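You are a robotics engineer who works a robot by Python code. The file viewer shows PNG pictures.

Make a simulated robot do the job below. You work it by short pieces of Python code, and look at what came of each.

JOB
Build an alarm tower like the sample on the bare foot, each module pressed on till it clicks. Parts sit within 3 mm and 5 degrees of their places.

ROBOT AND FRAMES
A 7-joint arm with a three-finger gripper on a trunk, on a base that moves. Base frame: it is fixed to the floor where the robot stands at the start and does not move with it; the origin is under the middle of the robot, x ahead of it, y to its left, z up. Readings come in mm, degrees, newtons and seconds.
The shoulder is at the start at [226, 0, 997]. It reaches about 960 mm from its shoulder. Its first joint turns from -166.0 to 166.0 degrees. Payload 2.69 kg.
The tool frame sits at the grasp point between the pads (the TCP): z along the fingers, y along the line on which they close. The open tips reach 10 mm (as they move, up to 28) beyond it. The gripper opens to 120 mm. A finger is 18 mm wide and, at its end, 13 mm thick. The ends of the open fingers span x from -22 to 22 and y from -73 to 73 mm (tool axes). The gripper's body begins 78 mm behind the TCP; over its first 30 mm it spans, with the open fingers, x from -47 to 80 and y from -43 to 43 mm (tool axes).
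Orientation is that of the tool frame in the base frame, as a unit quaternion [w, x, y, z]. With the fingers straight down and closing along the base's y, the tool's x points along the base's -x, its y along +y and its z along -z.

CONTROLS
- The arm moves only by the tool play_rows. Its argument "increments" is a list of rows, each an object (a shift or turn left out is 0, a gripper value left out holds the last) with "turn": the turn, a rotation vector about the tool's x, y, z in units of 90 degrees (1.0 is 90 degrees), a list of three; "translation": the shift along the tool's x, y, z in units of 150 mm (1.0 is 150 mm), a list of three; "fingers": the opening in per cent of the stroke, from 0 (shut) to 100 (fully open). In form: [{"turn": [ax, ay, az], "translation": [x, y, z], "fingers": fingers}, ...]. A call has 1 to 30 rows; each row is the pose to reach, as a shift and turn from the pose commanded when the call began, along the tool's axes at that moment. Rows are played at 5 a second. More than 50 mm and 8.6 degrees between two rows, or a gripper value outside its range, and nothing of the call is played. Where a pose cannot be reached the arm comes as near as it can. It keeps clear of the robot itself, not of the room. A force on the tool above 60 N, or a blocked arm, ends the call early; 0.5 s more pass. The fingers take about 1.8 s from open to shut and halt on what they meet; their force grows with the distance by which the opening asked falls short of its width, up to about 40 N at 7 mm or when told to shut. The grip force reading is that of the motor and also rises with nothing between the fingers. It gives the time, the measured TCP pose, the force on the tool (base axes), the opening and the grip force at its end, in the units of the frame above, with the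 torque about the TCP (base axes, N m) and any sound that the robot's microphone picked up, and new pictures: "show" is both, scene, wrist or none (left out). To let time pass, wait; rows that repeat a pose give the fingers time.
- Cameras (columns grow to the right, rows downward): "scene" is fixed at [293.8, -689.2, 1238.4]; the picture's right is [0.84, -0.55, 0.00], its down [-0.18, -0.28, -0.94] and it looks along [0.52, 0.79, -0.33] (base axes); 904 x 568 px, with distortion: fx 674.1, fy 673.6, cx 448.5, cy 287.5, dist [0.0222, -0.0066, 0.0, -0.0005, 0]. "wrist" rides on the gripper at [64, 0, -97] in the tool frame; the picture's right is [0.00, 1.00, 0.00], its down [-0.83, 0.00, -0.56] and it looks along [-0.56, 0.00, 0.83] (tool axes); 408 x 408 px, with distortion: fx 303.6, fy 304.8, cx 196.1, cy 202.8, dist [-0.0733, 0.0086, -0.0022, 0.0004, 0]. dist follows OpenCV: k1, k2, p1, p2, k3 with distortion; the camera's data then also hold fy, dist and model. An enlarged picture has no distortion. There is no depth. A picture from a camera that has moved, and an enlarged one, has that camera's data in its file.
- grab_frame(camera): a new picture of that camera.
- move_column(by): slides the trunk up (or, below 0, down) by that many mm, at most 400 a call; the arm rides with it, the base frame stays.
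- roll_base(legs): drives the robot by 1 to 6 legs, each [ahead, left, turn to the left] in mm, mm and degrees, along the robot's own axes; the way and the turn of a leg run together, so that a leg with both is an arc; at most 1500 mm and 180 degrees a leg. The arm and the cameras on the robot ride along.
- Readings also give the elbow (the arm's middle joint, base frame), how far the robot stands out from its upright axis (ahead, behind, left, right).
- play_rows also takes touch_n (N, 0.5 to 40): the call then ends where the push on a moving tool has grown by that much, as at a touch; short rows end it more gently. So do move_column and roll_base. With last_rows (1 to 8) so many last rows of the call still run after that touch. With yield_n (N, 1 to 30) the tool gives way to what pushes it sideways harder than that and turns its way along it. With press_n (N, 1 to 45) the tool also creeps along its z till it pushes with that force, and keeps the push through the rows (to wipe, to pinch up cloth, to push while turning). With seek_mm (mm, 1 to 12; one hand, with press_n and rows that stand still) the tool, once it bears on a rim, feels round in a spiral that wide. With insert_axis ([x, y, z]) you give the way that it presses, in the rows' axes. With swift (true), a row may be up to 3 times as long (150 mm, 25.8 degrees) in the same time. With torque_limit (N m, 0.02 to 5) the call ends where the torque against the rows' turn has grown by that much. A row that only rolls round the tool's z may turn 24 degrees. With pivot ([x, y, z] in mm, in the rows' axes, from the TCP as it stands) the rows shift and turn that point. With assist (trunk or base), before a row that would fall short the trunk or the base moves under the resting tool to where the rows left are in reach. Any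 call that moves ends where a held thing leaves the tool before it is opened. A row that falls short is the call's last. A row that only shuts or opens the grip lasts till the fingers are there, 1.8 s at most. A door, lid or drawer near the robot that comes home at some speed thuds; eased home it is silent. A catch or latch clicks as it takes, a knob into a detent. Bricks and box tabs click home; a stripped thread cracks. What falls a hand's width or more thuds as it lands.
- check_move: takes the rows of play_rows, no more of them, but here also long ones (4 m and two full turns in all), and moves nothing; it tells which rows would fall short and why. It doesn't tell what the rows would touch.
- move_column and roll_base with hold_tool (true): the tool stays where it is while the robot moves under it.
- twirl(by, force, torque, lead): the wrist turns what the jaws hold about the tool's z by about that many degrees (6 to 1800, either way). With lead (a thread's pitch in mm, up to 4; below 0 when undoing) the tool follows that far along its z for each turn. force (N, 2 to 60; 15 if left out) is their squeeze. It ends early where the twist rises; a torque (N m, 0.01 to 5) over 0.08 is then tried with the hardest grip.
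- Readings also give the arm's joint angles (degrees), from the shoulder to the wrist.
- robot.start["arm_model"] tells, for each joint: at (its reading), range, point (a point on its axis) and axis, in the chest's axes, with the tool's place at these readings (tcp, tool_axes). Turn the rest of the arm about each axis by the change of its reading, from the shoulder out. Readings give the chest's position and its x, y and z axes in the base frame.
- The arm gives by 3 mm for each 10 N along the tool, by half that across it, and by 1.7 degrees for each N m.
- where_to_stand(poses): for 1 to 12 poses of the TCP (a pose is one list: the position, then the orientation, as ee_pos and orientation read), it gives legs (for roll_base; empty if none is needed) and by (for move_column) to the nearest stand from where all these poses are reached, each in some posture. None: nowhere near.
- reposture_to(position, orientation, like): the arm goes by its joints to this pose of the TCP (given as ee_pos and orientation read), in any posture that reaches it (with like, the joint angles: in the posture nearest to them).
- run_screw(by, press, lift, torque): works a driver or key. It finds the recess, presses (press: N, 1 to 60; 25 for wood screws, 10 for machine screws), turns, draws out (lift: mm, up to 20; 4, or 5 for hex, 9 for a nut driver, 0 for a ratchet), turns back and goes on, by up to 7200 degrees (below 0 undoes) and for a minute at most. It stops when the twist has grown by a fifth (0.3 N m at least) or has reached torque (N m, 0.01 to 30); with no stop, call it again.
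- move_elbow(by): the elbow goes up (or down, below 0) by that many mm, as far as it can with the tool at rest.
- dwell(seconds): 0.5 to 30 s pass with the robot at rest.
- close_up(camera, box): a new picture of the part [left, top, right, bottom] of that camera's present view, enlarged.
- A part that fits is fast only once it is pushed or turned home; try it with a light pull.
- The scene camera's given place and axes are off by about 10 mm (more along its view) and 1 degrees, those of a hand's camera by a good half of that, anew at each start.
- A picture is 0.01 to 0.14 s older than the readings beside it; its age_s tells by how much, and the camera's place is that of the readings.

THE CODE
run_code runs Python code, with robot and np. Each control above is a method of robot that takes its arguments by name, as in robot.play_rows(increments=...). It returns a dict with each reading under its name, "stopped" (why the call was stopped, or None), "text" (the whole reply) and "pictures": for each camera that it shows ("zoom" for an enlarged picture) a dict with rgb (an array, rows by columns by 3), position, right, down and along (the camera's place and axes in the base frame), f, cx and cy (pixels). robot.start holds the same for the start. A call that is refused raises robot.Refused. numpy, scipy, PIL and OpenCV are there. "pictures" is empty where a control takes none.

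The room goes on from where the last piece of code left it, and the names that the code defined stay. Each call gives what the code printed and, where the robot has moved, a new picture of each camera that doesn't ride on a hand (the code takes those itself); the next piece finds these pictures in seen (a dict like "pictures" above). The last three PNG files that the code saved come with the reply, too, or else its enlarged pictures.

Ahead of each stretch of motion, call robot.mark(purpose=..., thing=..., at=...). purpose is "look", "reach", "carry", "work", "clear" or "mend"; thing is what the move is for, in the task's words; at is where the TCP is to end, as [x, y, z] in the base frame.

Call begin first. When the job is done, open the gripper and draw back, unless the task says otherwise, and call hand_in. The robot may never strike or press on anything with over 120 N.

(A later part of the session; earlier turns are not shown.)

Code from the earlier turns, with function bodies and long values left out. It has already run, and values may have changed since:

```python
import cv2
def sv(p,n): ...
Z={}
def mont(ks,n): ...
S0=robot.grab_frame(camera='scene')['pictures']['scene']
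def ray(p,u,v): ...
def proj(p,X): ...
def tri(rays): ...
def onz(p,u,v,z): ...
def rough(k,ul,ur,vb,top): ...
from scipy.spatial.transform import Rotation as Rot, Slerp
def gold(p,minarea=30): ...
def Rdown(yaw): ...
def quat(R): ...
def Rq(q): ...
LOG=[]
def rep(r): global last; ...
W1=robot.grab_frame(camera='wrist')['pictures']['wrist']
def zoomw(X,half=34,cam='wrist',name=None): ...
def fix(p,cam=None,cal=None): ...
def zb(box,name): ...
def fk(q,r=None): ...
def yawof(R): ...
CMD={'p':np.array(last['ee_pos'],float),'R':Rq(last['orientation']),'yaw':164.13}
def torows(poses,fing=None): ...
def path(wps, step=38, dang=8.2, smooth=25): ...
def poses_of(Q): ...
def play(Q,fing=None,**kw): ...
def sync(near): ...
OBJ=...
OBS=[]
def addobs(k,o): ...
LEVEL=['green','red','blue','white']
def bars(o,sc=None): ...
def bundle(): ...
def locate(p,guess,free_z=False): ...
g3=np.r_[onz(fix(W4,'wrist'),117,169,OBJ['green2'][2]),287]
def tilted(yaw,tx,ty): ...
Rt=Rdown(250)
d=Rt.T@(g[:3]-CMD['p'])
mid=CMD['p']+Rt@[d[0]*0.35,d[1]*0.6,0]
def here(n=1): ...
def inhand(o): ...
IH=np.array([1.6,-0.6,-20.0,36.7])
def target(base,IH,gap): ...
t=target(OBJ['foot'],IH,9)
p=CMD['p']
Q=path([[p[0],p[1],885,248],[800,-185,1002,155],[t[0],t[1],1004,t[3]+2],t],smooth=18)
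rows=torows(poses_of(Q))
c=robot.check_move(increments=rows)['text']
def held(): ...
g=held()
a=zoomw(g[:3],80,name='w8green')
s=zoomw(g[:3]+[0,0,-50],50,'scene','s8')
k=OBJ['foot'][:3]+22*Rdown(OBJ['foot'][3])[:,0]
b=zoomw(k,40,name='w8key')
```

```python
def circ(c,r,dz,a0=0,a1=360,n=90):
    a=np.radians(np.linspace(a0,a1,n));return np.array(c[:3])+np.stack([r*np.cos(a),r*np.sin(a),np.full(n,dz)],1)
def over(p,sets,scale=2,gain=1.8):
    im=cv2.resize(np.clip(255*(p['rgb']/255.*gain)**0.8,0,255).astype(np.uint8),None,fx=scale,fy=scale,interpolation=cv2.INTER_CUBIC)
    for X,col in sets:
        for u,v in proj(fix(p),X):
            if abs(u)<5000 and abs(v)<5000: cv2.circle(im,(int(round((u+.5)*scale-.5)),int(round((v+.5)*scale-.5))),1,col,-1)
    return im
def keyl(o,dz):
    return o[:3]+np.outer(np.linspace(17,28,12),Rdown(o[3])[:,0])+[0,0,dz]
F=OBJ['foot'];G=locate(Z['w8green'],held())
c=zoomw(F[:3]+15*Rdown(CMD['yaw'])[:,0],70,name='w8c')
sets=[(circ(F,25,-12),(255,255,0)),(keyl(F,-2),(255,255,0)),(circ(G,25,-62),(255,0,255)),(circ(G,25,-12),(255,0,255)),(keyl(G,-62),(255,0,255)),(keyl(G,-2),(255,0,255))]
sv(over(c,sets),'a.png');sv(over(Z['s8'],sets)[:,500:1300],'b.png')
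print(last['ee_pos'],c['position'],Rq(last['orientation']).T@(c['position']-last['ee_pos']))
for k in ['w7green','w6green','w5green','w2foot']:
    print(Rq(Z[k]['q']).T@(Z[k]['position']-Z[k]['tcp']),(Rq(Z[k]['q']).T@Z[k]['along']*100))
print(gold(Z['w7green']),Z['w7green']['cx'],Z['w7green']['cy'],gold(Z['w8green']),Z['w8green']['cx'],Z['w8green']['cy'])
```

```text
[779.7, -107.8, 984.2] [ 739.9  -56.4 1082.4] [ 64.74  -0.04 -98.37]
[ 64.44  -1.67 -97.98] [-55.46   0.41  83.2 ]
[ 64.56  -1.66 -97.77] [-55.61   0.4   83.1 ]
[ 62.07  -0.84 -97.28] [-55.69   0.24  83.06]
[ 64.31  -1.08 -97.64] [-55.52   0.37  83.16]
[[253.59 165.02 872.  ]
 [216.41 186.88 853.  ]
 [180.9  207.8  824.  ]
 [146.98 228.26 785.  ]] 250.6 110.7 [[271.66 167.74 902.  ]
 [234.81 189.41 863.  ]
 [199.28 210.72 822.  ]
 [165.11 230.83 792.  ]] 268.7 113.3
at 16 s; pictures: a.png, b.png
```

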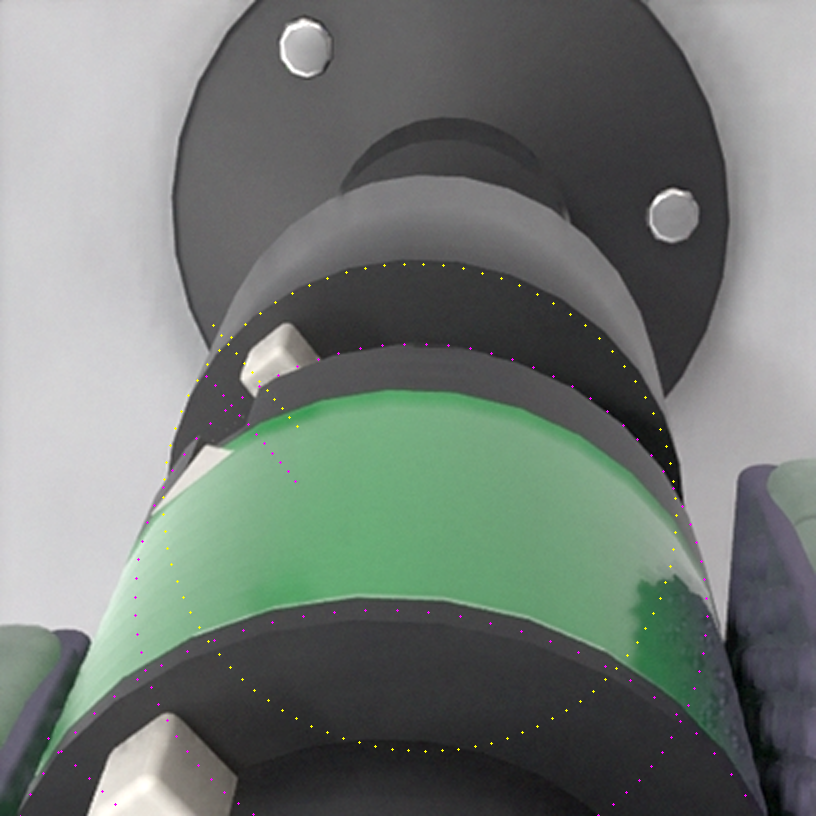

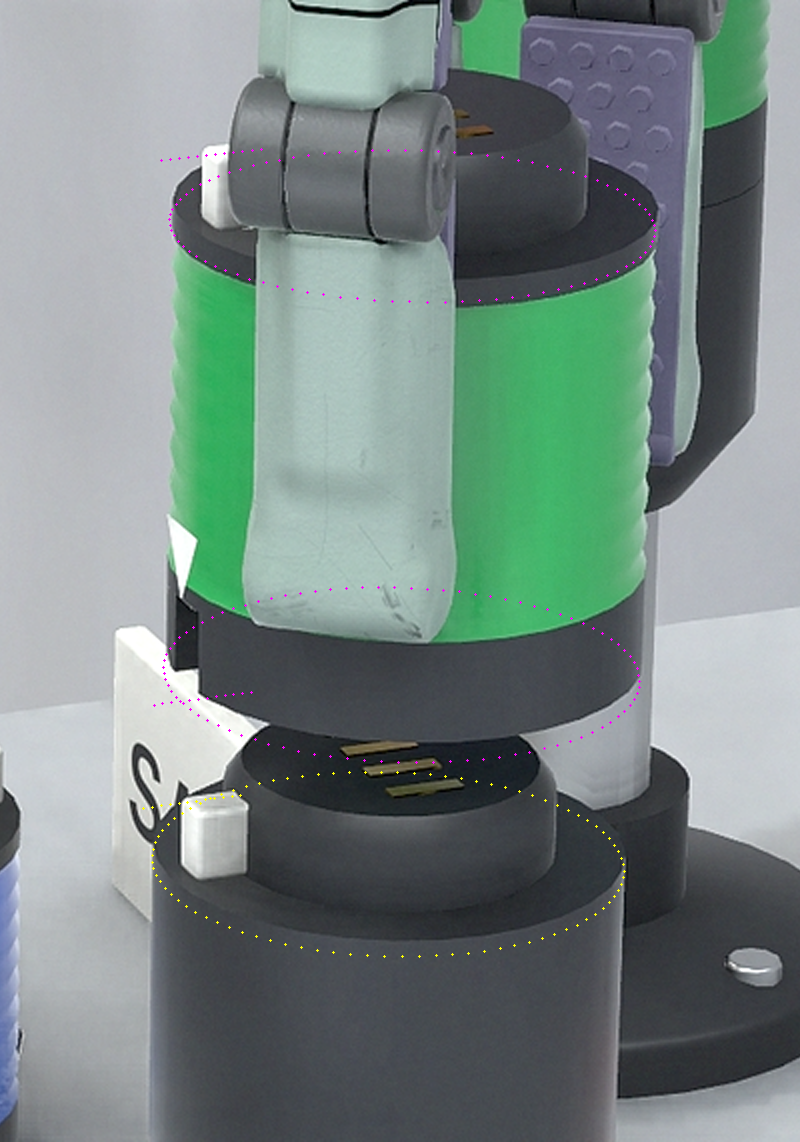

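```python
p=CMD['p']+[-1.0,0.6,0];yw=CMD['yaw']
Q=np.array([[p[0],p[1],z,yw] for z in (979,974,970,967,964.5,962)])
robot.mark(purpose='carry',thing='green module',at=[float(p[0]),float(p[1]),962.5])
r=play(Q,touch_n=8);print(r['text'])
s=zoomw(OBJ['foot'][:3]+[0,0,15],50,'scene','s9');sv(s,'b.png')
```

```text
t 17.4 pos [779.0, -106.1, 964.4] yaw 127.90 tilt [-0.05 -0.1 ] F [-1.2, -0.1, 2.0] T [0.04, 0.05, 0.03] open 49.5 grip 39.6 stop None
  q [-76.1, 105.4, 67.7, 115.1, -114.0, -102.7, -8.5] elbow [582.2, 180.2, 1106.9] chest [285.2, -72.2, 997.7]
   joints allow a turn about the tool's z of : [180.0, -50.0]
t: 17.4
ee_pos: [779.0, -106.1, 964.4]
orientation: [0.0, 0.439, 0.898, -0.001]
ft_force: [-1.2, -0.1, 2.0]
ft_torque: [0.04, 0.05, 0.03]
opening: 49.5
grasp_force: 39.6
joint angles: [-76.1, 105.4, 67.7, 115.1, -114.0, -102.7, -8.5]
elbow: [582.2, 180.2, 1106.9]
joints allow a turn about the tool's z of: [180.0, -50.0]
trunk travel left (down, up): [-574.0, 39.0]
robot x, y, heading: [167.0, -37.8, -15.4]
stands out: [662.0, 306.0, 398.0, 306.0]
chest position: [285.2, -72.2, 997.7]
chest axes: [[0.9616, -0.2745, 0.0001], [0.2745, 0.9616, 0.0], [-0.0001, 0.0, 1.0]]
at 17 s; pictures: scene, b.png
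```

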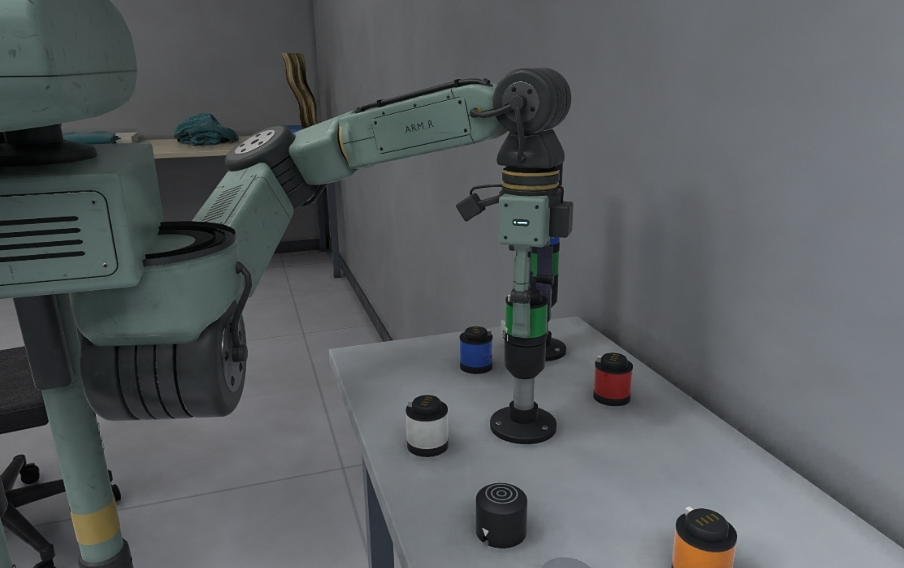

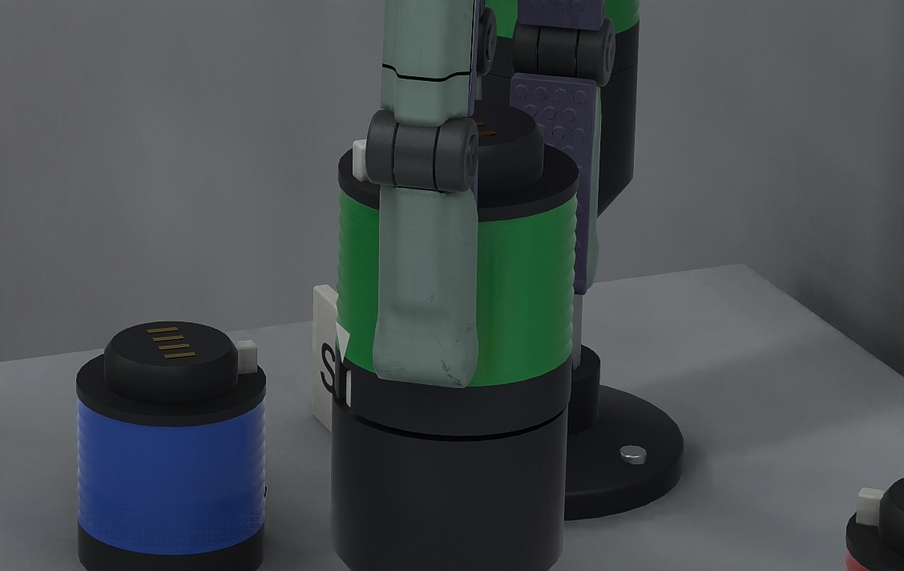

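```python
robot.mark(purpose='work',thing='green module',at=[float(CMD['p'][0]),float(CMD['p'][1]),962.5])
keep=dict(CMD)
r=rep(robot.play_rows(increments=[{'translation':[0,0,0]}]*6,press_n=30));print(r['text'])
s=zoomw(OBJ['foot'][:3]+[0,0,15],50,'scene','s10');sv(s,'b.png')
g=held();a=zoomw(g[:3],80,name='w10green');print(gold(a)[:,:2]-[a['cx'],a['cy']],gold(Z['w8green'])[:,:2]-[Z['w8green']['cx'],Z['w8green']['cy']])
```

```text
t 18.8 pos [777.7, -107.5, 962.8] yaw 127.90 tilt [0. 0.] F [-0.9, 3.5, 29.1] T [0.09, 0.15, -0.03] open 49.5 grip 39.4 stop None
  q [-76.0, 105.1, 67.8, 115.3, -113.5, -102.7, -8.7] elbow [584.2, 182.9, 1104.8] chest [283.2, -72.1, 998.8]
   mean force : [-1.01, 1.67, 22.46]
   joints allow a turn about the tool's z of : [180.0, -60.0]
   heard : snap
t: 18.8
ee_pos: [777.7, -107.5, 962.8]
orientation: [0.0, 0.439, 0.898, 0.0]
ft_force: [-0.9, 3.5, 29.1]
mean force: [-1.01, 1.67, 22.46]
ft_torque: [0.09, 0.15, -0.03]
opening: 49.5
grasp_force: 39.4
joint angles: [-76.0, 105.1, 67.8, 115.3, -113.5, -102.7, -8.7]
elbow: [584.2, 182.9, 1104.8]
joints allow a turn about the tool's z of: [180.0, -60.0]
trunk travel left (down, up): [-574.0, 39.0]
robot x, y, heading: [166.9, -37.8, -15.4]
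stands out: [660.0, 306.0, 398.0, 306.0]
chest position: [283.2, -72.1, 998.8]
chest axes: [[0.9616, -0.2745, 0.0021], [0.2745, 0.9616, 0.0002], [-0.002, 0.0004, 1.0]]
heard: snap
[[   2.85   54.94]
 [ -34.     76.9 ]
 [ -69.43   97.84]
 [-103.59  117.97]] [[   2.96   54.44]
 [ -33.89   76.11]
 [ -69.42   97.42]
 [-103.59  117.53]]
at 19 s; pictures: scene, b.png
```

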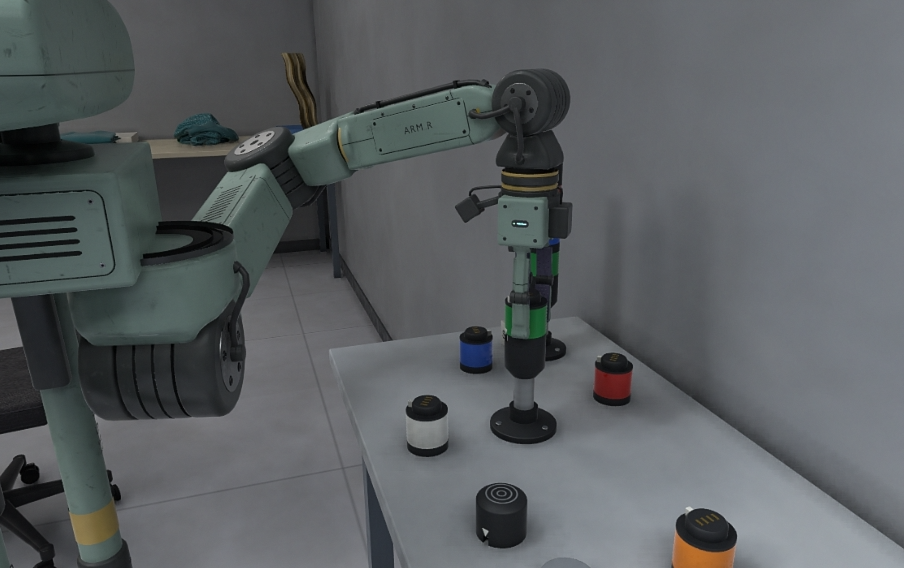

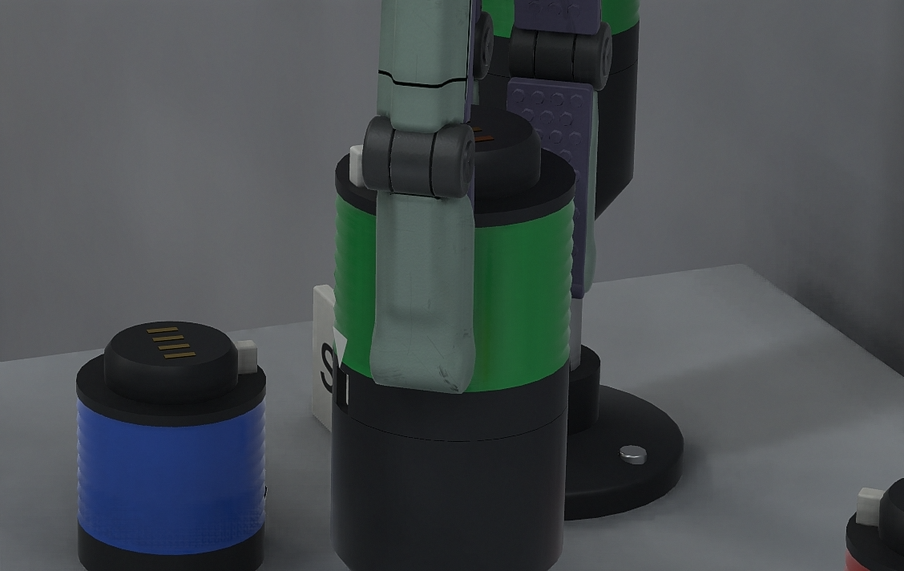

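```python
robot.mark(purpose='work',thing='green module',at=[float(CMD['p'][0]),float(CMD['p'][1]),963.5])
def up(d,n=2):
    return rep(robot.play_rows(increments=[{'translation':[0,0,-d*(i+1)/n/150]} for i in range(n)]))
f0=last['ft_force'][2]
up(6);f1=last['ft_force'][2]
k=(f0-f1)/6;print(k)
d=float(np.clip((f1+8)/max(k,2.5),0,8));print(d)
if f1>-4: up(d)
s=zoomw(OBJ['foot'][:3]+[0,0,15],50,'scene','s11');sv(s,'b.png')
print(locate(s,OBJ['blue']))
```

```text
t 19.4 pos [777.7, -107.5, 962.8] yaw 127.90 tilt [0. 0.] F [-2.4, 1.6, 16.5] T [0.06, 0.05, 0.01] open 49.5 grip 40.2 stop None
  q [-76.0, 105.1, 67.7, 115.3, -113.6, -102.7, -8.7] elbow [584.2, 182.9, 1104.8] chest [283.7, -72.3, 998.4]
   joints allow a turn about the tool's z of : [180.0, -60.0]
2.1
8.0
t 20.1 pos [777.8, -107.5, 962.8] yaw 127.90 tilt [-0.05  0.15] F [-3.8, 1.7, -5.2] T [0.0, -0.11, 0.0] open 49.5 grip 39.8 stop None
  q [-76.0, 105.0, 67.5, 115.3, -113.7, -102.9, -8.8] elbow [580.9, 182.7, 1103.9] chest [286.3, -74.0, 996.5]
   joints allow a turn about the tool's z of : [180.0, -60.0]
[830.23  72.69 862.45 339.65]
at 20 s; pictures: scene, b.png
```

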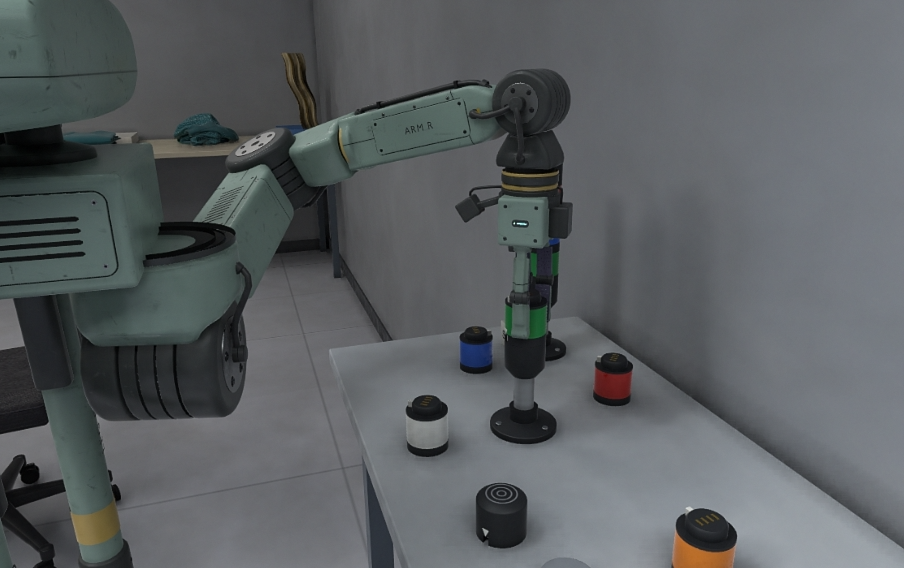

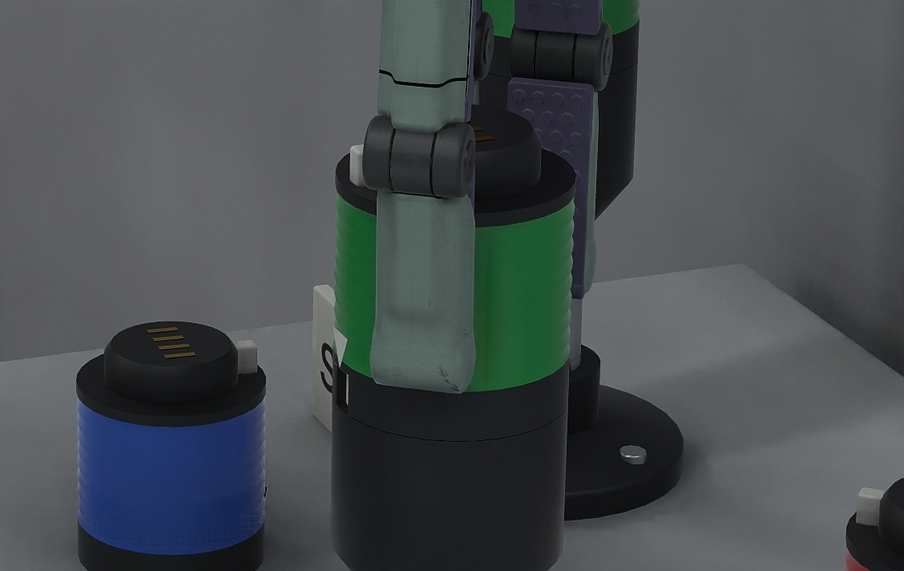

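```python
CMD['p']=np.array([778.4,-106.2,964.8])
Sf=fix(S0,'scene');ZT=OBJ['blue'][2]-60.2
smp,e=tri([ray(fix(Z['s2']),655-452+226,490),ray(fix(W1,'wrist'),251,266)]);print(smp,e,onz(Sf,541,353,ZT))
o,d=ray(fix(Z['s1']),232+226,74);tt=np.dot(smp[:2]-o[:2],d[:2])/np.dot(d[:2],d[:2]);print('sample top',o+tt*d)
print('sign',[onz(fix(W1,'wrist'),u,v,ZT) for u,v in [(199,185),(289,184)]])
HAND=[([70,0,-100],25),([45,0,-135],15),([-42,0,-115],28),([0,0,-110],55),([0,0,-180],45),([0,0,-235],62),([13,48,-25],16),([-13,48,-25],16),([0,-48,-25],16),([13,45,12],13),([-13,45,12],13),([0,-45,12],13)]
def clear(Q,cyls,holding=False):
    H=[((np.array(c)*[1,0.72,1] if holding and abs(c[1])>40 else np.array(c)),r) for c,r in HAND]
    if holding: H=H+[(np.array([20*np.cos(a),20*np.sin(a),35]),6) for a in np.arange(0,6.28,0.4)]
    out={}
    for n,(x,y,top,r) in cyls.items():
        m=[]
        for q in Q:
            ds=[]
            for c,rr in H:
                P=q[:3]+Rdown(q[3])@c;ds.append(np.hypot(max(np.hypot(P[0]-x,P[1]-y)-r,0),max(P[2]-top,0))-rr)
            m.append(int(min(ds)))
        print(n,m)
CY={'sample':(smp[0],smp[1],1122,25),'tower':(777.5,-105.6,983,25)}
b=OBJ['blue'];p=CMD['p']
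QA=path([[p[0],p[1],1030,CMD['yaw']],[b[0]-14,b[1]-40,1022,152],[b[0],b[1],960,160],[b[0],b[1],905,160]],smooth=16);print(QA)
QB=np.array([[b[0],b[1],z,160] for z in (890,868,850,842)])
clear(np.vstack([QA,QB]),CY)
print(robot.check_move(increments=torows(poses_of(np.vstack([QA,QB,[[b[0],b[1],900,160],[805,20,1000,110],[790,-40,1055,50],[778,-105,1055,-15],[778,-105,1012,-15]]]))))['text'])
```

```text
[952.89  66.53 877.94] [np.float64(2.9058748361080156), np.float64(2.905874836108309)] [944.05  55.95 802.25]
sample top [ 951.44   67.77 1115.23]
sign [array([893.61,  29.29, 802.25]), array([920.64, 127.87, 802.25])]
[[ 778.4  -106.2   978.89  127.84]
 [ 778.56 -105.62 1007.07  127.94]
 [ 784.43  -84.02 1028.13  131.7 ]
 [ 793.67  -50.06 1026.77  137.61]
 [ 802.9   -16.11 1024.81  143.51]
 [ 812.16   17.7  1021.64  149.41]
 [ 820.48   44.87 1002.36  154.45]
 [ 826.91   63.38  973.11  158.14]
 [ 830.02   72.25  939.87  159.91]
 [ 830.17   72.68  916.63  160.  ]
 [ 830.17   72.69  905.    160.  ]]
sample [155, 154, 137, 106, 81, 65, 49, 35, 30, 30, 30, 30, 30, 30, 30]
tower [6, 9, 20, 18, 28, 52, 74, 88, 96, 97, 97, 97, 97, 97, 97]
every row is in reach
at 20 s; pictures: scene
```

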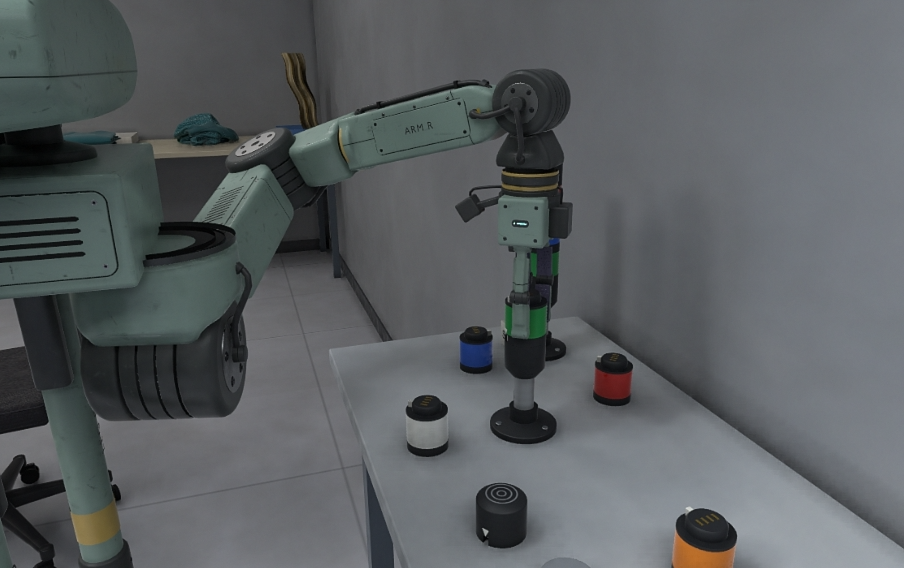

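```python
robot.mark(purpose='clear',thing='green module',at=[float(x) for x in CMD['p']])
play(here(),64)
g=np.r_[OBJ['foot'][:3]+[0,0,50],164.5];OBJ['t1']=g
a=zoomw(g[:3],80,name='w12');addobs('w12','t1')
b=OBJ['blue'];p=CMD['p']
QA=path([[p[0],p[1],1032,CMD['yaw']],[b[0]-18,b[1]-45,1022,149],[b[0],b[1],960,156],[b[0],b[1],902,156]],smooth=16)
robot.mark(purpose='reach',thing='blue module',at=[float(b[0]),float(b[1]),842])
play(QA,64)
a=zoomw(b[:3],70,name='w13');s=zoomw(g[:3]+[0,0,-40],80,'scene','s13');sv(s,'b.png')
sv(np.hstack([robot.grab_frame(camera='wrist')['pictures']['wrist']['rgb'],a['rgb']]),'a.png')
print(locate(a,b),b)
zoomw(g[:3],47,'scene','s13t');addobs('s13t','t1')
```

```text
t 21.5 pos [777.8, -107.4, 962.9] yaw 127.90 tilt [-0.05  0.15] F [-0.2, -0.3, 0.6] T [-0.02, -0.02, 0.01] open 77.4 grip 0.0 stop None
  q [-76.1, 104.9, 67.5, 115.4, -113.6, -102.9, -8.8] elbow [580.9, 182.7, 1103.9] chest [286.2, -74.0, 996.9]
   mean force : [0.21, 0.28, 0.03]
   joints allow a turn about the tool's z of : [180.0, -60.0]
w12 t1 areas [896. 858. 824. 788.] off [5.07 3.74]
t 24.2 pos [830.9, 70.6, 902.1] yaw 155.76 tilt [-0.11  0.02] F [-0.3, 1.3, -0.1] T [-0.05, 0.01, 0.01] open 77.4 grip 0.0 stop None
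  q [-90.0, 101.8, 78.6, 103.6, -104.3, -98.1, -7.6] elbow [509.9, 227.5, 1079.6] chest [286.2, -74.1, 996.7]
   joints allow a turn about the tool's z of : [180.0, -110.0]
[829.9   72.95 862.45 339.84] [830.17  72.69 862.45 339.79]
s13t t1 areas [136. 136. 140. 150.] off [ 0.11 -0.79]
at 24 s; pictures: scene, b.png, a.png
```

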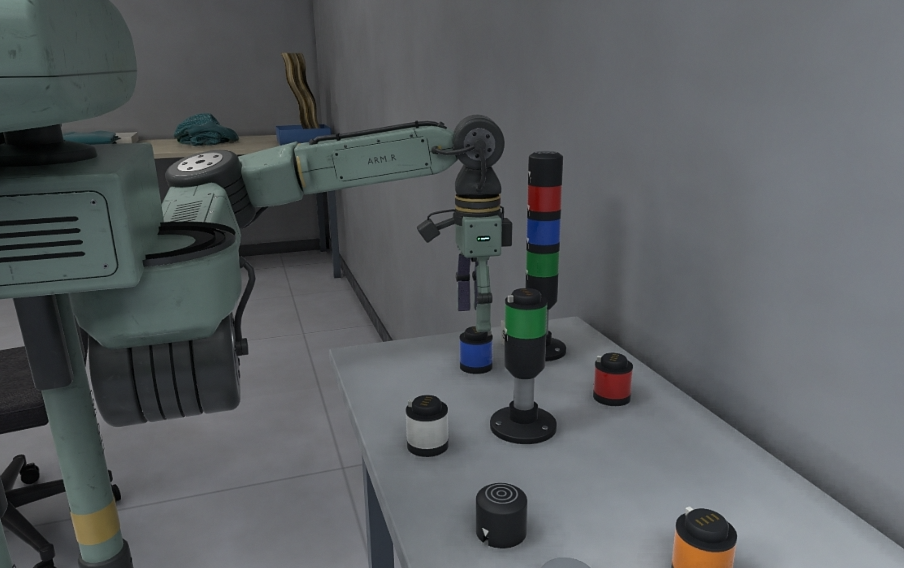

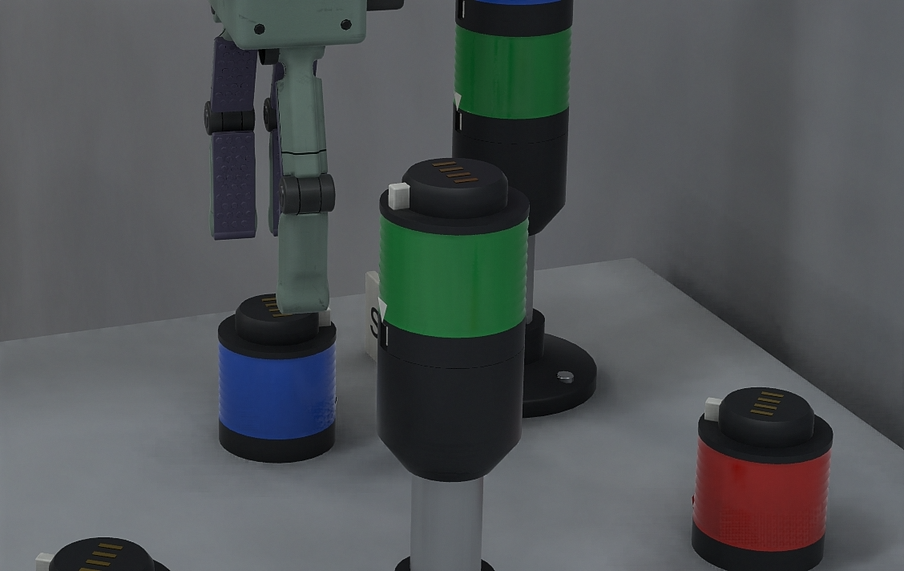

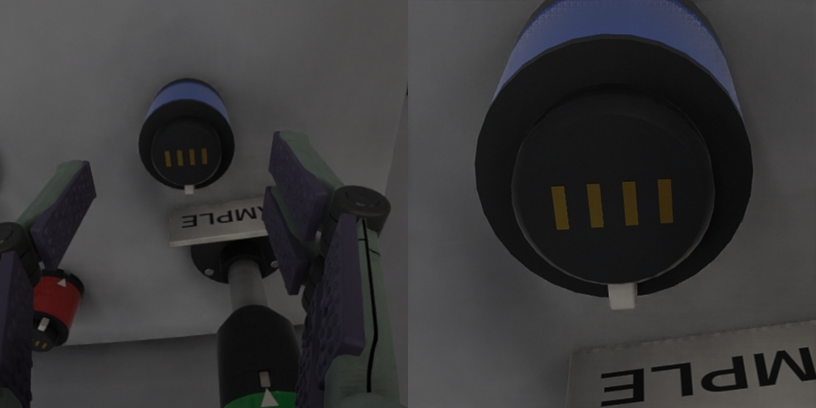

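```python
addobs('w13','blue');bundle()
b=OBJ['blue']
robot.mark(purpose='reach',thing='blue module',at=[float(b[0]),float(b[1]),842])
play(path([[b[0]-0.3,b[1]+0.6,842,156]],step=24),64)
a=zoomw(b[:3],80,name='w14');o=locate(a,b);ih=inhand(o);print(o,ih)
assert np.hypot(ih[0],ih[1])<3.5
play(here(),30)
def inhand_cam(p,o):
    # tool frame taken from the picture's own camera data (free of reading noise)
    M=np.stack([p['right'],p['down'],p['along']],1)
    C=np.array([[0,1,0],[-0.8315,0,-0.5555],[-0.5555,0,0.8315]]).T
    C=MC
    R=M@C.T;t=np.array(p['position'])-R@PC
    return np.r_[R.T@(o[:3]-t),(o[3]-yawof(R))%360]
ks=[k for k in Z if 'tcp' in Z[k] and Z[k]['cam']=='wrist']
ks=list({tuple(Z[k]['position']):k for k in ks}.values())
PC=np.mean([Rq(Z[k]['q']).T@(Z[k]['position']-Z[k]['tcp']) for k in ks],0)
MC=Rot.from_matrix([Rq(Z[k]['q']).T@np.stack([Z[k]['right'],Z[k]['down'],Z[k]['along']],1) for k in ks]).mean().as_matrix();print(PC,MC)
a=zoomw(b[:3],80,name='w15');o=locate(a,b);print(o,inhand_cam(a,o),inhand_cam(a,locate(a,b,True)))
print('green was',inhand_cam(Z['w7green'],locate(Z['w7green'],OBJ['green3'])))
sv(np.hstack([robot.grab_frame(camera='wrist')['pictures']['wrist']['rgb'],a['rgb']]),'a.png')
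IH=inhand_cam(a,o)
def target(base,IH,gap):
    yaw=base[3]-IH[3];p=base[:3]+[0,0,60.2+gap]-Rdown(yaw)@IH[:3];return np.r_[p,yaw]
t=target(OBJ['t1'],IH,9);print(t);p=CMD['p']
Q=path([[p[0]-2,p[1],888,154],[795,35,990,105],[782,-35,1052,45],[t[0],t[1],1053,t[3]+2],t],smooth=18);print(Q)
clear(Q,CY,True);print(robot.check_move(increments=torows(poses_of(Q)))['text'])
```

```text
w13 blue areas [581. 578. 566. 553.] off [ 0.68 -1.89]
cost 26.46953529855691 scale 1.0015 0.0036 scene [ 5.99 -4.08 -5.68  0.65 -0.85  0.57] [2.36 4.51 3.4  0.11 0.13 0.09] wrist [ 6.69 -3.32 -1.42 -0.32  0.15  0.33] [0.77 2.64 3.97 0.13 0.16 0.15]
  green [ 844.   -288.6   862.63  279.  ] [0.82 0.64 4.62 0.3 ]
  red [ 927.37 -112.75  862.67  121.81] [0.6  0.49 4.63 0.2 ]
  blue [829.49  72.31 862.61 339.94] [0.89 0.77 4.62 0.2 ]
  foot [ 777.76 -106.5   932.98  164.7 ] [0.94 0.55 4.6  0.22]
  white [654.66 -76.68 862.63 128.48] [1.32 1.06 4.62 0.32]
  green3 [ 863.69 -383.46  862.63  287.01] [0.86 0.86 4.62 0.19]
  t1 [ 778.2  -105.99  982.95  164.81] [0.51 1.07 4.6  0.22]
t 25.6 pos [832.2, 73.1, 841.7] yaw 155.76 tilt [-0.11  0.02] F [-0.3, 0.5, 0.2] T [-0.01, 0.0, 0.03] open 77.4 grip 0.0 stop None
  q [-90.7, 97.7, 84.0, 106.4, -99.0, -93.6, -8.1] elbow [507.4, 233.2, 1046.4] chest [285.4, -73.8, 997.7]
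   joints allow a turn about the tool's z of : [180.0, -160.0]
[830.25  72.08 862.61 339.79] [   1.4    -1.74  -20.91 -175.97]
t 26.7 pos [832.2, 73.1, 841.7] yaw 155.76 tilt [-0.11  0.02] F [-0.3, 0.0, 1.0] T [-0.03, 0.03, -0.01] open 49.3 grip 39.6 stop None
  q [-90.8, 97.6, 84.0, 106.4, -99.0, -93.6, -8.1] elbow [507.4, 233.2, 1046.4] chest [285.4, -73.8, 997.6]
   mean force : [-0.07, -0.25, 0.22]
   joints allow a turn about the tool's z of : [180.0, -160.0]
[ 63.58  -0.86 -97.49] [[ 0.   -0.83 -0.56]
 [ 1.    0.    0.  ]
 [-0.   -0.56  0.83]]
[830.22  72.17 862.61 339.78] [  1.51  -0.57 -20.91 183.96] [  1.24  -0.6  -20.59 183.93]
green was [  1.09  -0.55 -19.74  36.71]
[ 776.58 -106.03 1031.24  -19.15]
[[ 828.49   72.86  857.15  155.28]
 [ 826.02   71.28  887.32  152.11]
 [ 820.57   65.12  908.95  143.92]
 [ 815.19   58.78  926.01  135.74]
 [ 809.82   52.45  943.05  127.56]
 [ 804.44   46.12  960.08  119.37]
 [ 799.11   39.75  977.02  111.19]
 [ 794.9    32.37  991.27  103.  ]
 [ 792.8    23.12 1000.51   94.82]
 [ 791.02   13.57 1008.98   86.64]
 [ 789.25    4.03 1017.43   78.45]
 [ 787.47   -5.52 1025.89   70.27]
 [ 785.7   -15.07 1034.35   62.08]
 [ 783.93  -24.62 1042.79   53.9 ]
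 [ 782.31  -34.14 1050.02   45.71]
 [ 781.35  -43.54 1052.08   37.53]
 [ 780.64  -52.89 1052.25   29.35]
 [ 779.92  -62.25 1052.38   21.16]
 [ 779.21  -71.6  1052.52   12.98]
 [ 778.5   -80.95 1052.65    4.79]
 [ 777.78  -90.31 1052.78   -3.39]
 [ 777.08  -99.51 1052.29  -11.49]
 [ 776.68 -104.75 1043.56  -16.89]
 [ 776.58 -106.03 1031.24  -19.15]]
sample [33, 37, 47, 57, 63, 69, 76, 81, 85, 90, 95, 91, 86, 84, 85, 88, 93, 103, 114, 129, 145, 161, 167, 167]
tower [105, 104, 100, 98, 96, 93, 93, 88, 78, 68, 59, 50, 42, 38, 35, 32, 29, 28, 28, 28, 28, 28, 19, 7]
every row is in reach
at 27 s; pictures: scene, a.png
```

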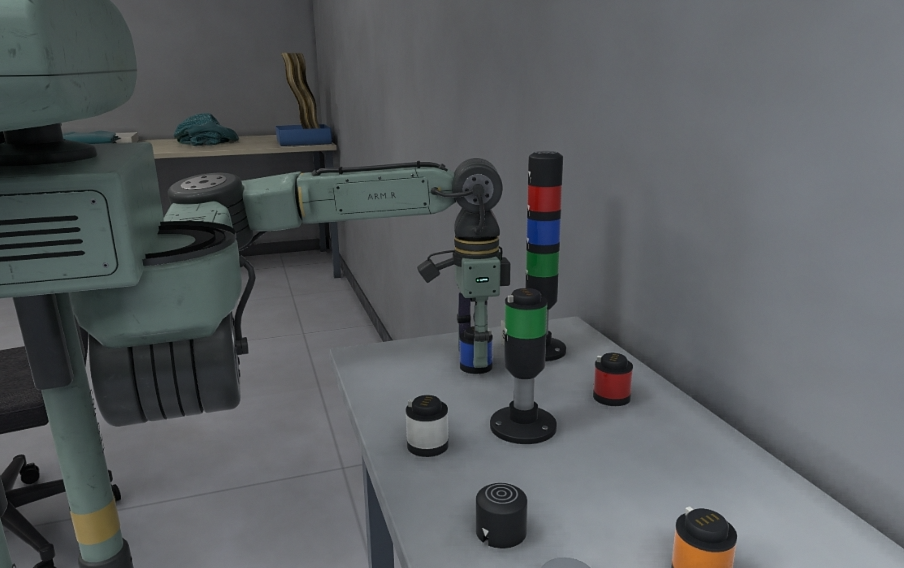

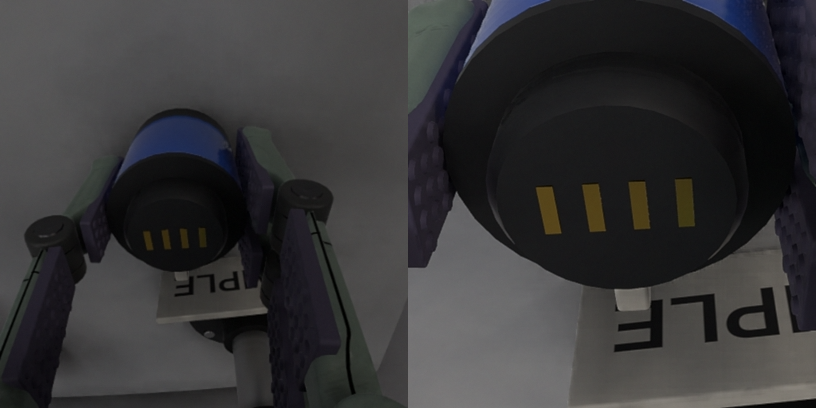

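```python
CMD['p']=CMD['p']+[1.3,-0.6,0];p=CMD['p']
Q=path([[p[0]-2,p[1],888,154],[795,35,990,105],[782,-35,1052,45],[t[0],t[1],1053,t[3]+2],t],smooth=18)
robot.mark(purpose='carry',thing='blue module',at=[float(t[0]),float(t[1]),float(t[2]-19)])
play(Q)
def check(base,tag):
    g=held();a=zoomw(g[:3],80,name='w'+tag);G=locate(a,g);print('held',G,inhand_cam(a,G),inhand_cam(a,locate(a,g,True)),'base',base)
    s=zoomw(base[:3]+[0,0,22],50,'scene','s'+tag)
    c=zoomw(base[:3]+15*Rdown(CMD['yaw'])[:,0],70,name='c'+tag)
    sets=[(circ(base,25,-10.2),(255,255,0)),(keyl(base,-2),(255,255,0)),(circ(G,25,-60.2),(255,0,255)),(circ(G,25,-10.2),(255,0,255)),(keyl(G,-60.2),(255,0,255)),(keyl(G,-2),(255,0,255))]
    sv(over(c,sets),'a.png');sv(over(s,sets)[:,500:1300],'b.png');return G
G=check(OBJ['t1'],'16')
```

```text
t 31.9 pos [776.1, -105.9, 1030.1] yaw 340.89 tilt [0.04 0.23] F [-0.3, 0.2, -0.8] T [0.03, -0.03, 0.0] open 49.3 grip 39.9 stop None
  q [-75.5, 110.7, 62.1, 109.0, -119.8, -107.5, 140.0] elbow [573.8, 168.3, 1142.0] chest [285.4, -73.8, 997.2]
   joints allow a turn about the tool's z of : [30.0, -20.0]
held [ 778.95 -106.65 1051.01  165.16] [  2.15  -0.48 -21.63 184.35] [  1.3   -0.56 -20.64 184.26] base [ 778.2  -105.99  982.95  164.81]
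at 32 s; pictures: scene, a.png, b.png
```

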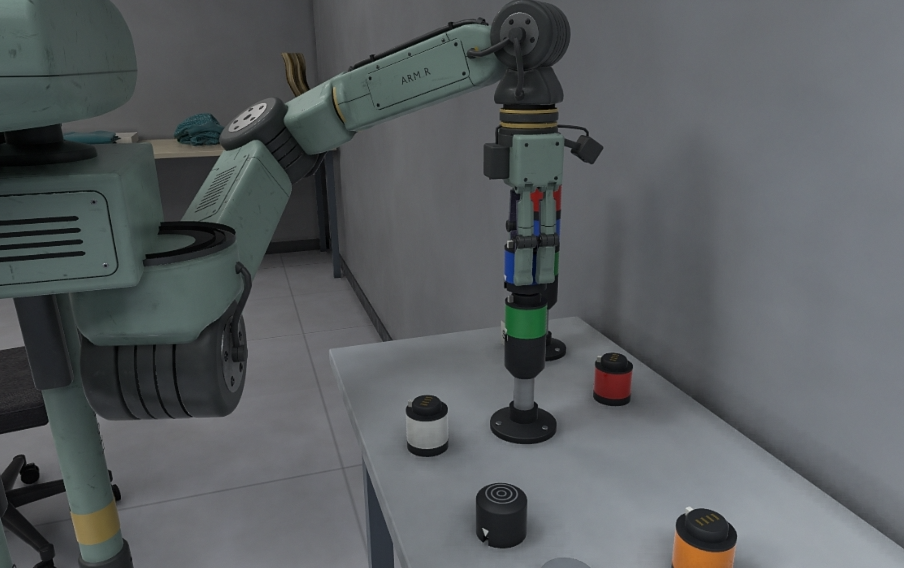

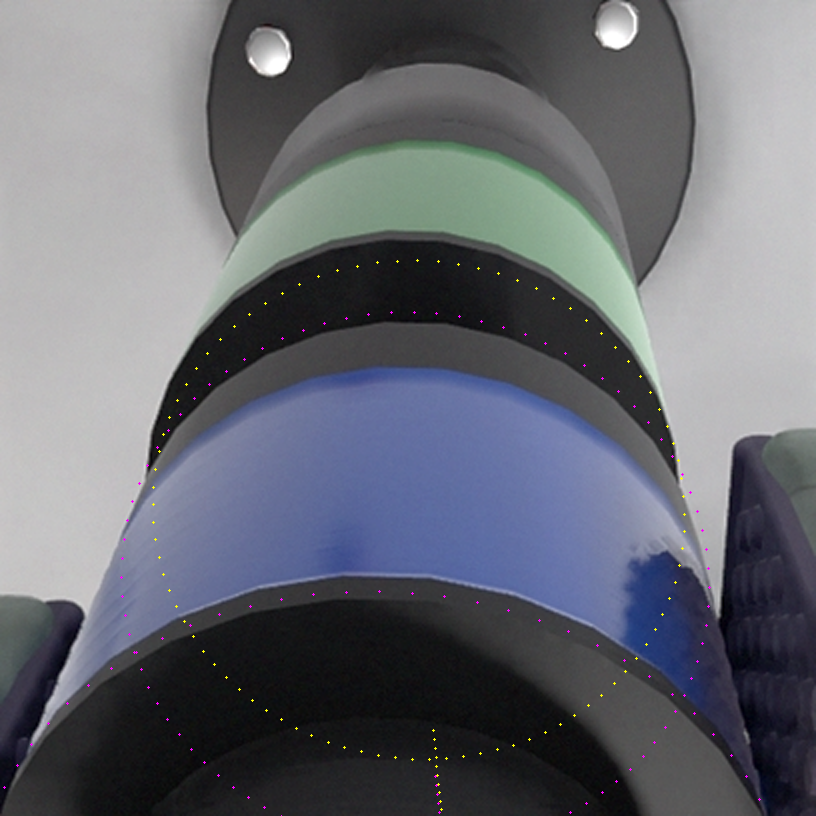

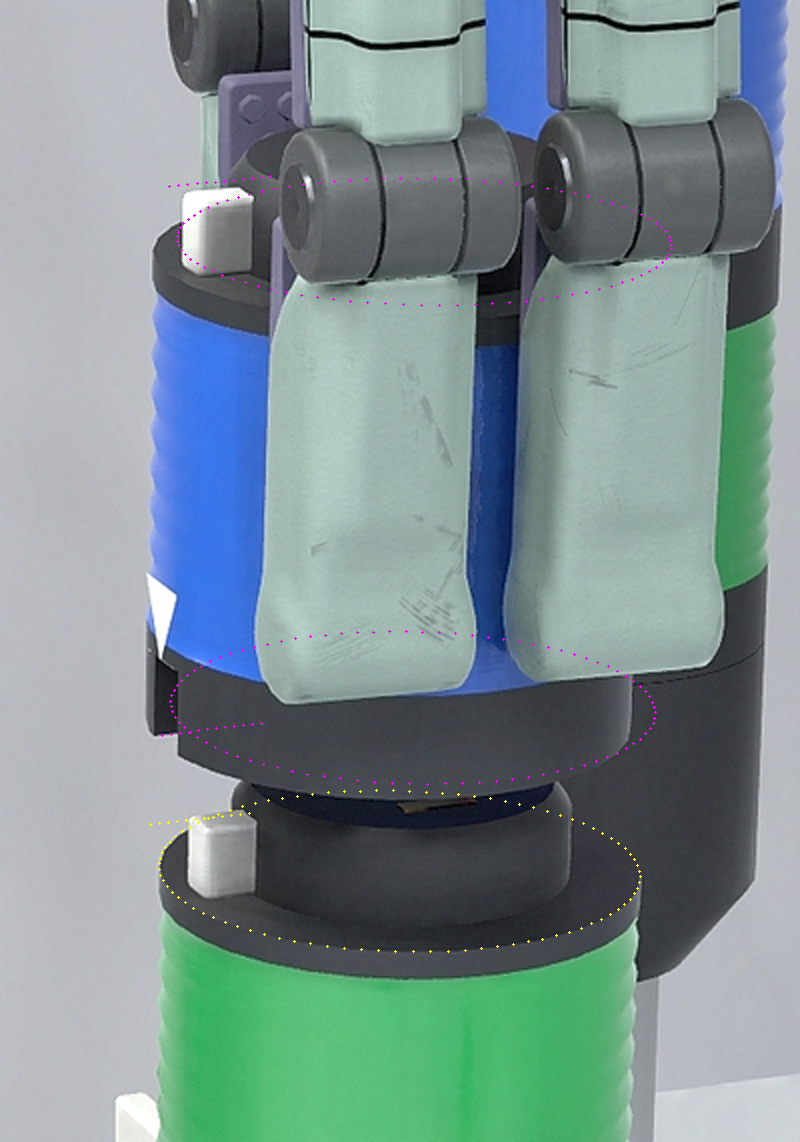

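```python
def lower(dxy,zseat,thing,dyaw=0):
    p=CMD['p']+[dxy[0],dxy[1],0];yw=CMD['yaw']+dyaw
    Q=np.array([[p[0],p[1],p[2]+(zseat-0.7-p[2])*f,yw] for f in (0.12,0.32,0.53,0.72,0.88,1)])
    robot.mark(purpose='carry',thing=thing,at=[float(p[0]),float(p[1]),float(zseat)])
    return play(Q,touch_n=8)
def press(thing,zseat):
    robot.mark(purpose='work',thing=thing,at=[float(CMD['p'][0]),float(CMD['p'][1]),float(zseat)])
    return rep(robot.play_rows(increments=[{'translation':[0,0,0]}]*6,press_n=30))
def pull():
    up((last['ft_force'][2]+6)/2.45,4)
z0=last['ee_pos'][2]
r=lower((2.0,0),1014.2,'blue module')
if z0-r['ee_pos'][2]>13.5:
    r=press('blue module',1013.3)
    if 'snap' in str(r.get('heard')): pull()
s=zoomw(OBJ['t1'][:3]+[0,0,15],50,'scene','s17');sv(s,'b.png')
```

```text
t 33.8 pos [776.8, -106.1, 1018.5] yaw 341.00 tilt [-0.08  0.25] F [-2.3, 2.1, -2.5] T [0.05, 0.03, 0.01] open 49.3 grip 40.2 stop stopped in row 6: the force on the tool changed by as much as was asked; the commanded pose now lies on the row's line, as far along as the tool got
  q [-75.3, 109.4, 63.0, 109.9, -118.5, -107.1, 139.5] elbow [580.3, 168.7, 1135.0] chest [285.2, -72.8, 998.5]
   joints allow a turn about the tool's z of : [30.0, -30.0]
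   stopped in row 6 : the force on the tool changed by as much as was asked; the commanded pose now lies on the row's line, as far along as the tool got
at 34 s; pictures: scene, b.png
```

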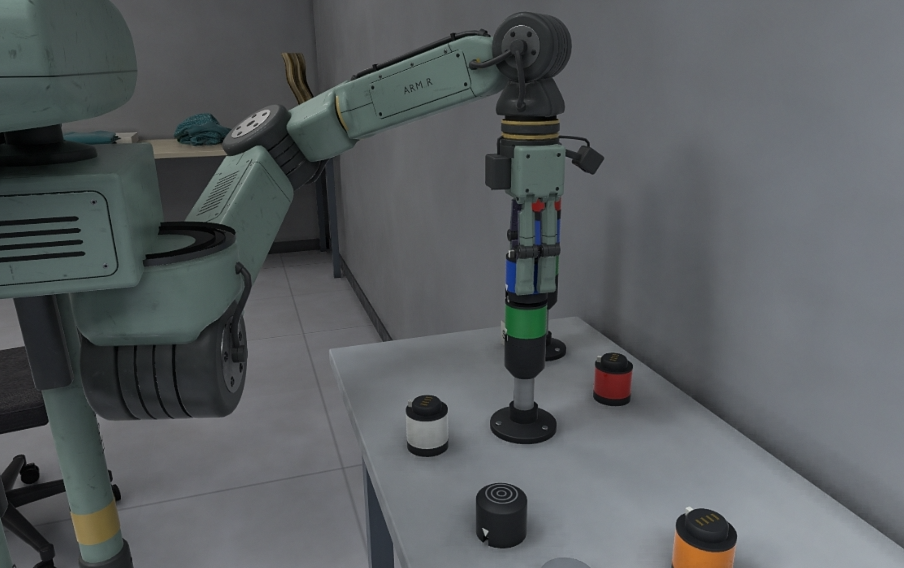

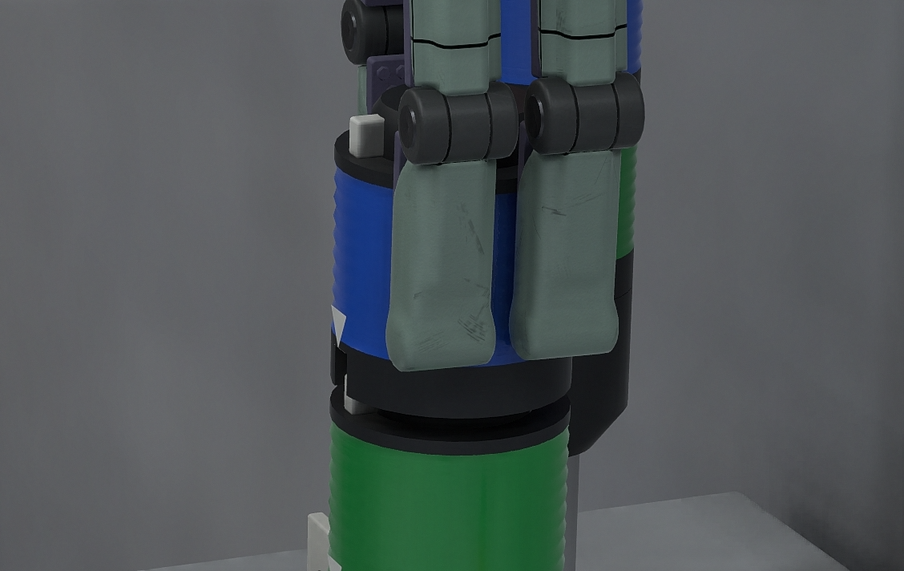

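```python
CMD.update(p=np.array([t[0]+2.0,t[1],1019.]),R=Rdown(t[3]),yaw=float(t[3]))
robot.mark(purpose='work',thing='blue module',at=[777.5,-106,1012.8])
r=rep(robot.play_rows(increments=[{'translation':[0,0,0]}]*8,press_n=30))
if 'snap' in str(r.get('heard')): pull()
s=zoomw(OBJ['t1'][:3]+[0,0,15],50,'scene','s18');sv(s,'b.png')
```

```text
t 35.5 pos [776.7, -104.6, 1012.6] yaw 340.89 tilt [ 0.34 -0.06] F [-0.4, 2.4, 30.2] T [-0.03, 0.14, 0.0] open 49.3 grip 40.0 stop None
  q [-75.2, 108.3, 63.2, 110.6, -117.5, -106.8, 139.2] elbow [583.9, 175.9, 1127.5] chest [283.9, -73.4, 998.2]
   mean force : [-0.88, 2.56, 19.97]
   joints allow a turn about the tool's z of : [30.0, -40.0]
   heard : snap
t 36.5 pos [777.0, -104.7, 1012.8] yaw 341.00 tilt [0.02 0.11] F [-3.7, 2.1, -5.7] T [0.01, 0.07, -0.01] open 49.3 grip 39.3 stop None
  q [-75.0, 108.3, 62.9, 110.4, -117.7, -107.4, 139.1] elbow [581.6, 171.8, 1126.4] chest [284.9, -72.7, 996.7]
   joints allow a turn about the tool's z of : [30.0, -30.0]
   heard : pop
at 37 s; pictures: scene, b.png
```

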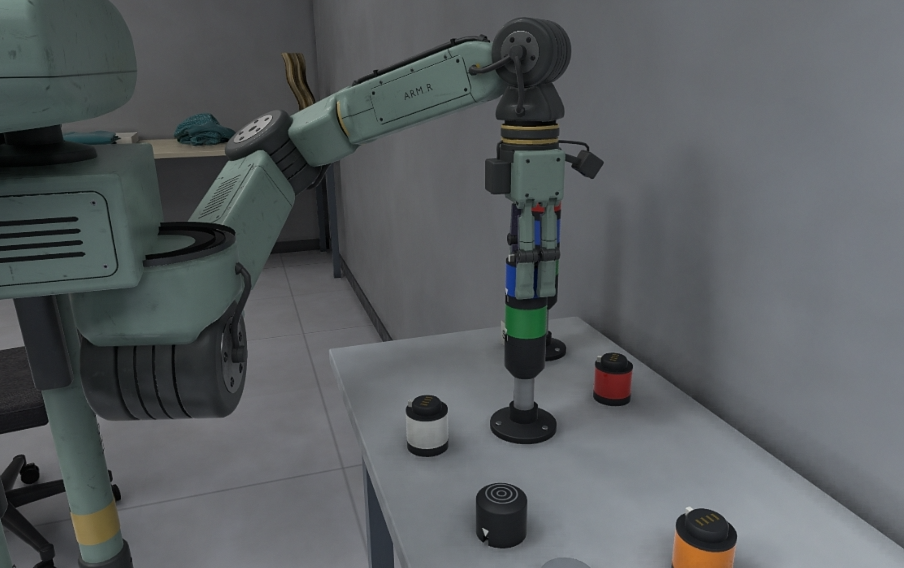

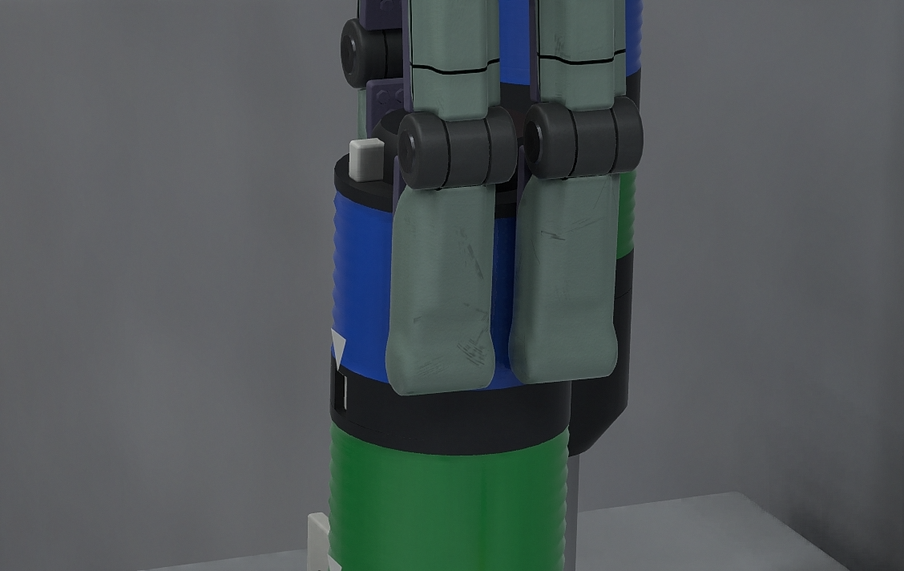

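```python
s=zoomw(OBJ['t1'][:3]+[0,0,-30],47,'scene','s19a');sv(over(s,[],1,2.2),'a.png')
robot.mark(purpose='mend',thing='blue module',at=[777,-105,1029])
CMD['p']=np.array([778.2,-105.8,1015.2])
p=CMD['p'].copy();yw=CMD['yaw']
Q=np.array([[p[0]-0.6,p[1]+0.4,z,yw] for z in (1017,1019,1022,1025.5,1028,1029)])
r=play(Q,touch_n=7)
s=zoomw(OBJ['t1'][:3]+[0,0,-15],55,'scene','s19');sv(over(s,[],1,2.2),'b.png')
```

```text
t 38.0 pos [777.4, -104.4, 1030.2] yaw 341.00 tilt [0.13 0.09] F [-0.1, -0.4, -1.3] T [0.0, -0.01, 0.04] open 49.3 grip 39.5 stop None
  q [-74.9, 109.8, 61.8, 108.6, -119.1, -108.3, 139.7] elbow [581.4, 168.2, 1137.3] chest [284.9, -72.7, 997.2]
   joints allow a turn about the tool's z of : [30.0, -30.0]
at 38 s; pictures: scene, a.png, b.png
```

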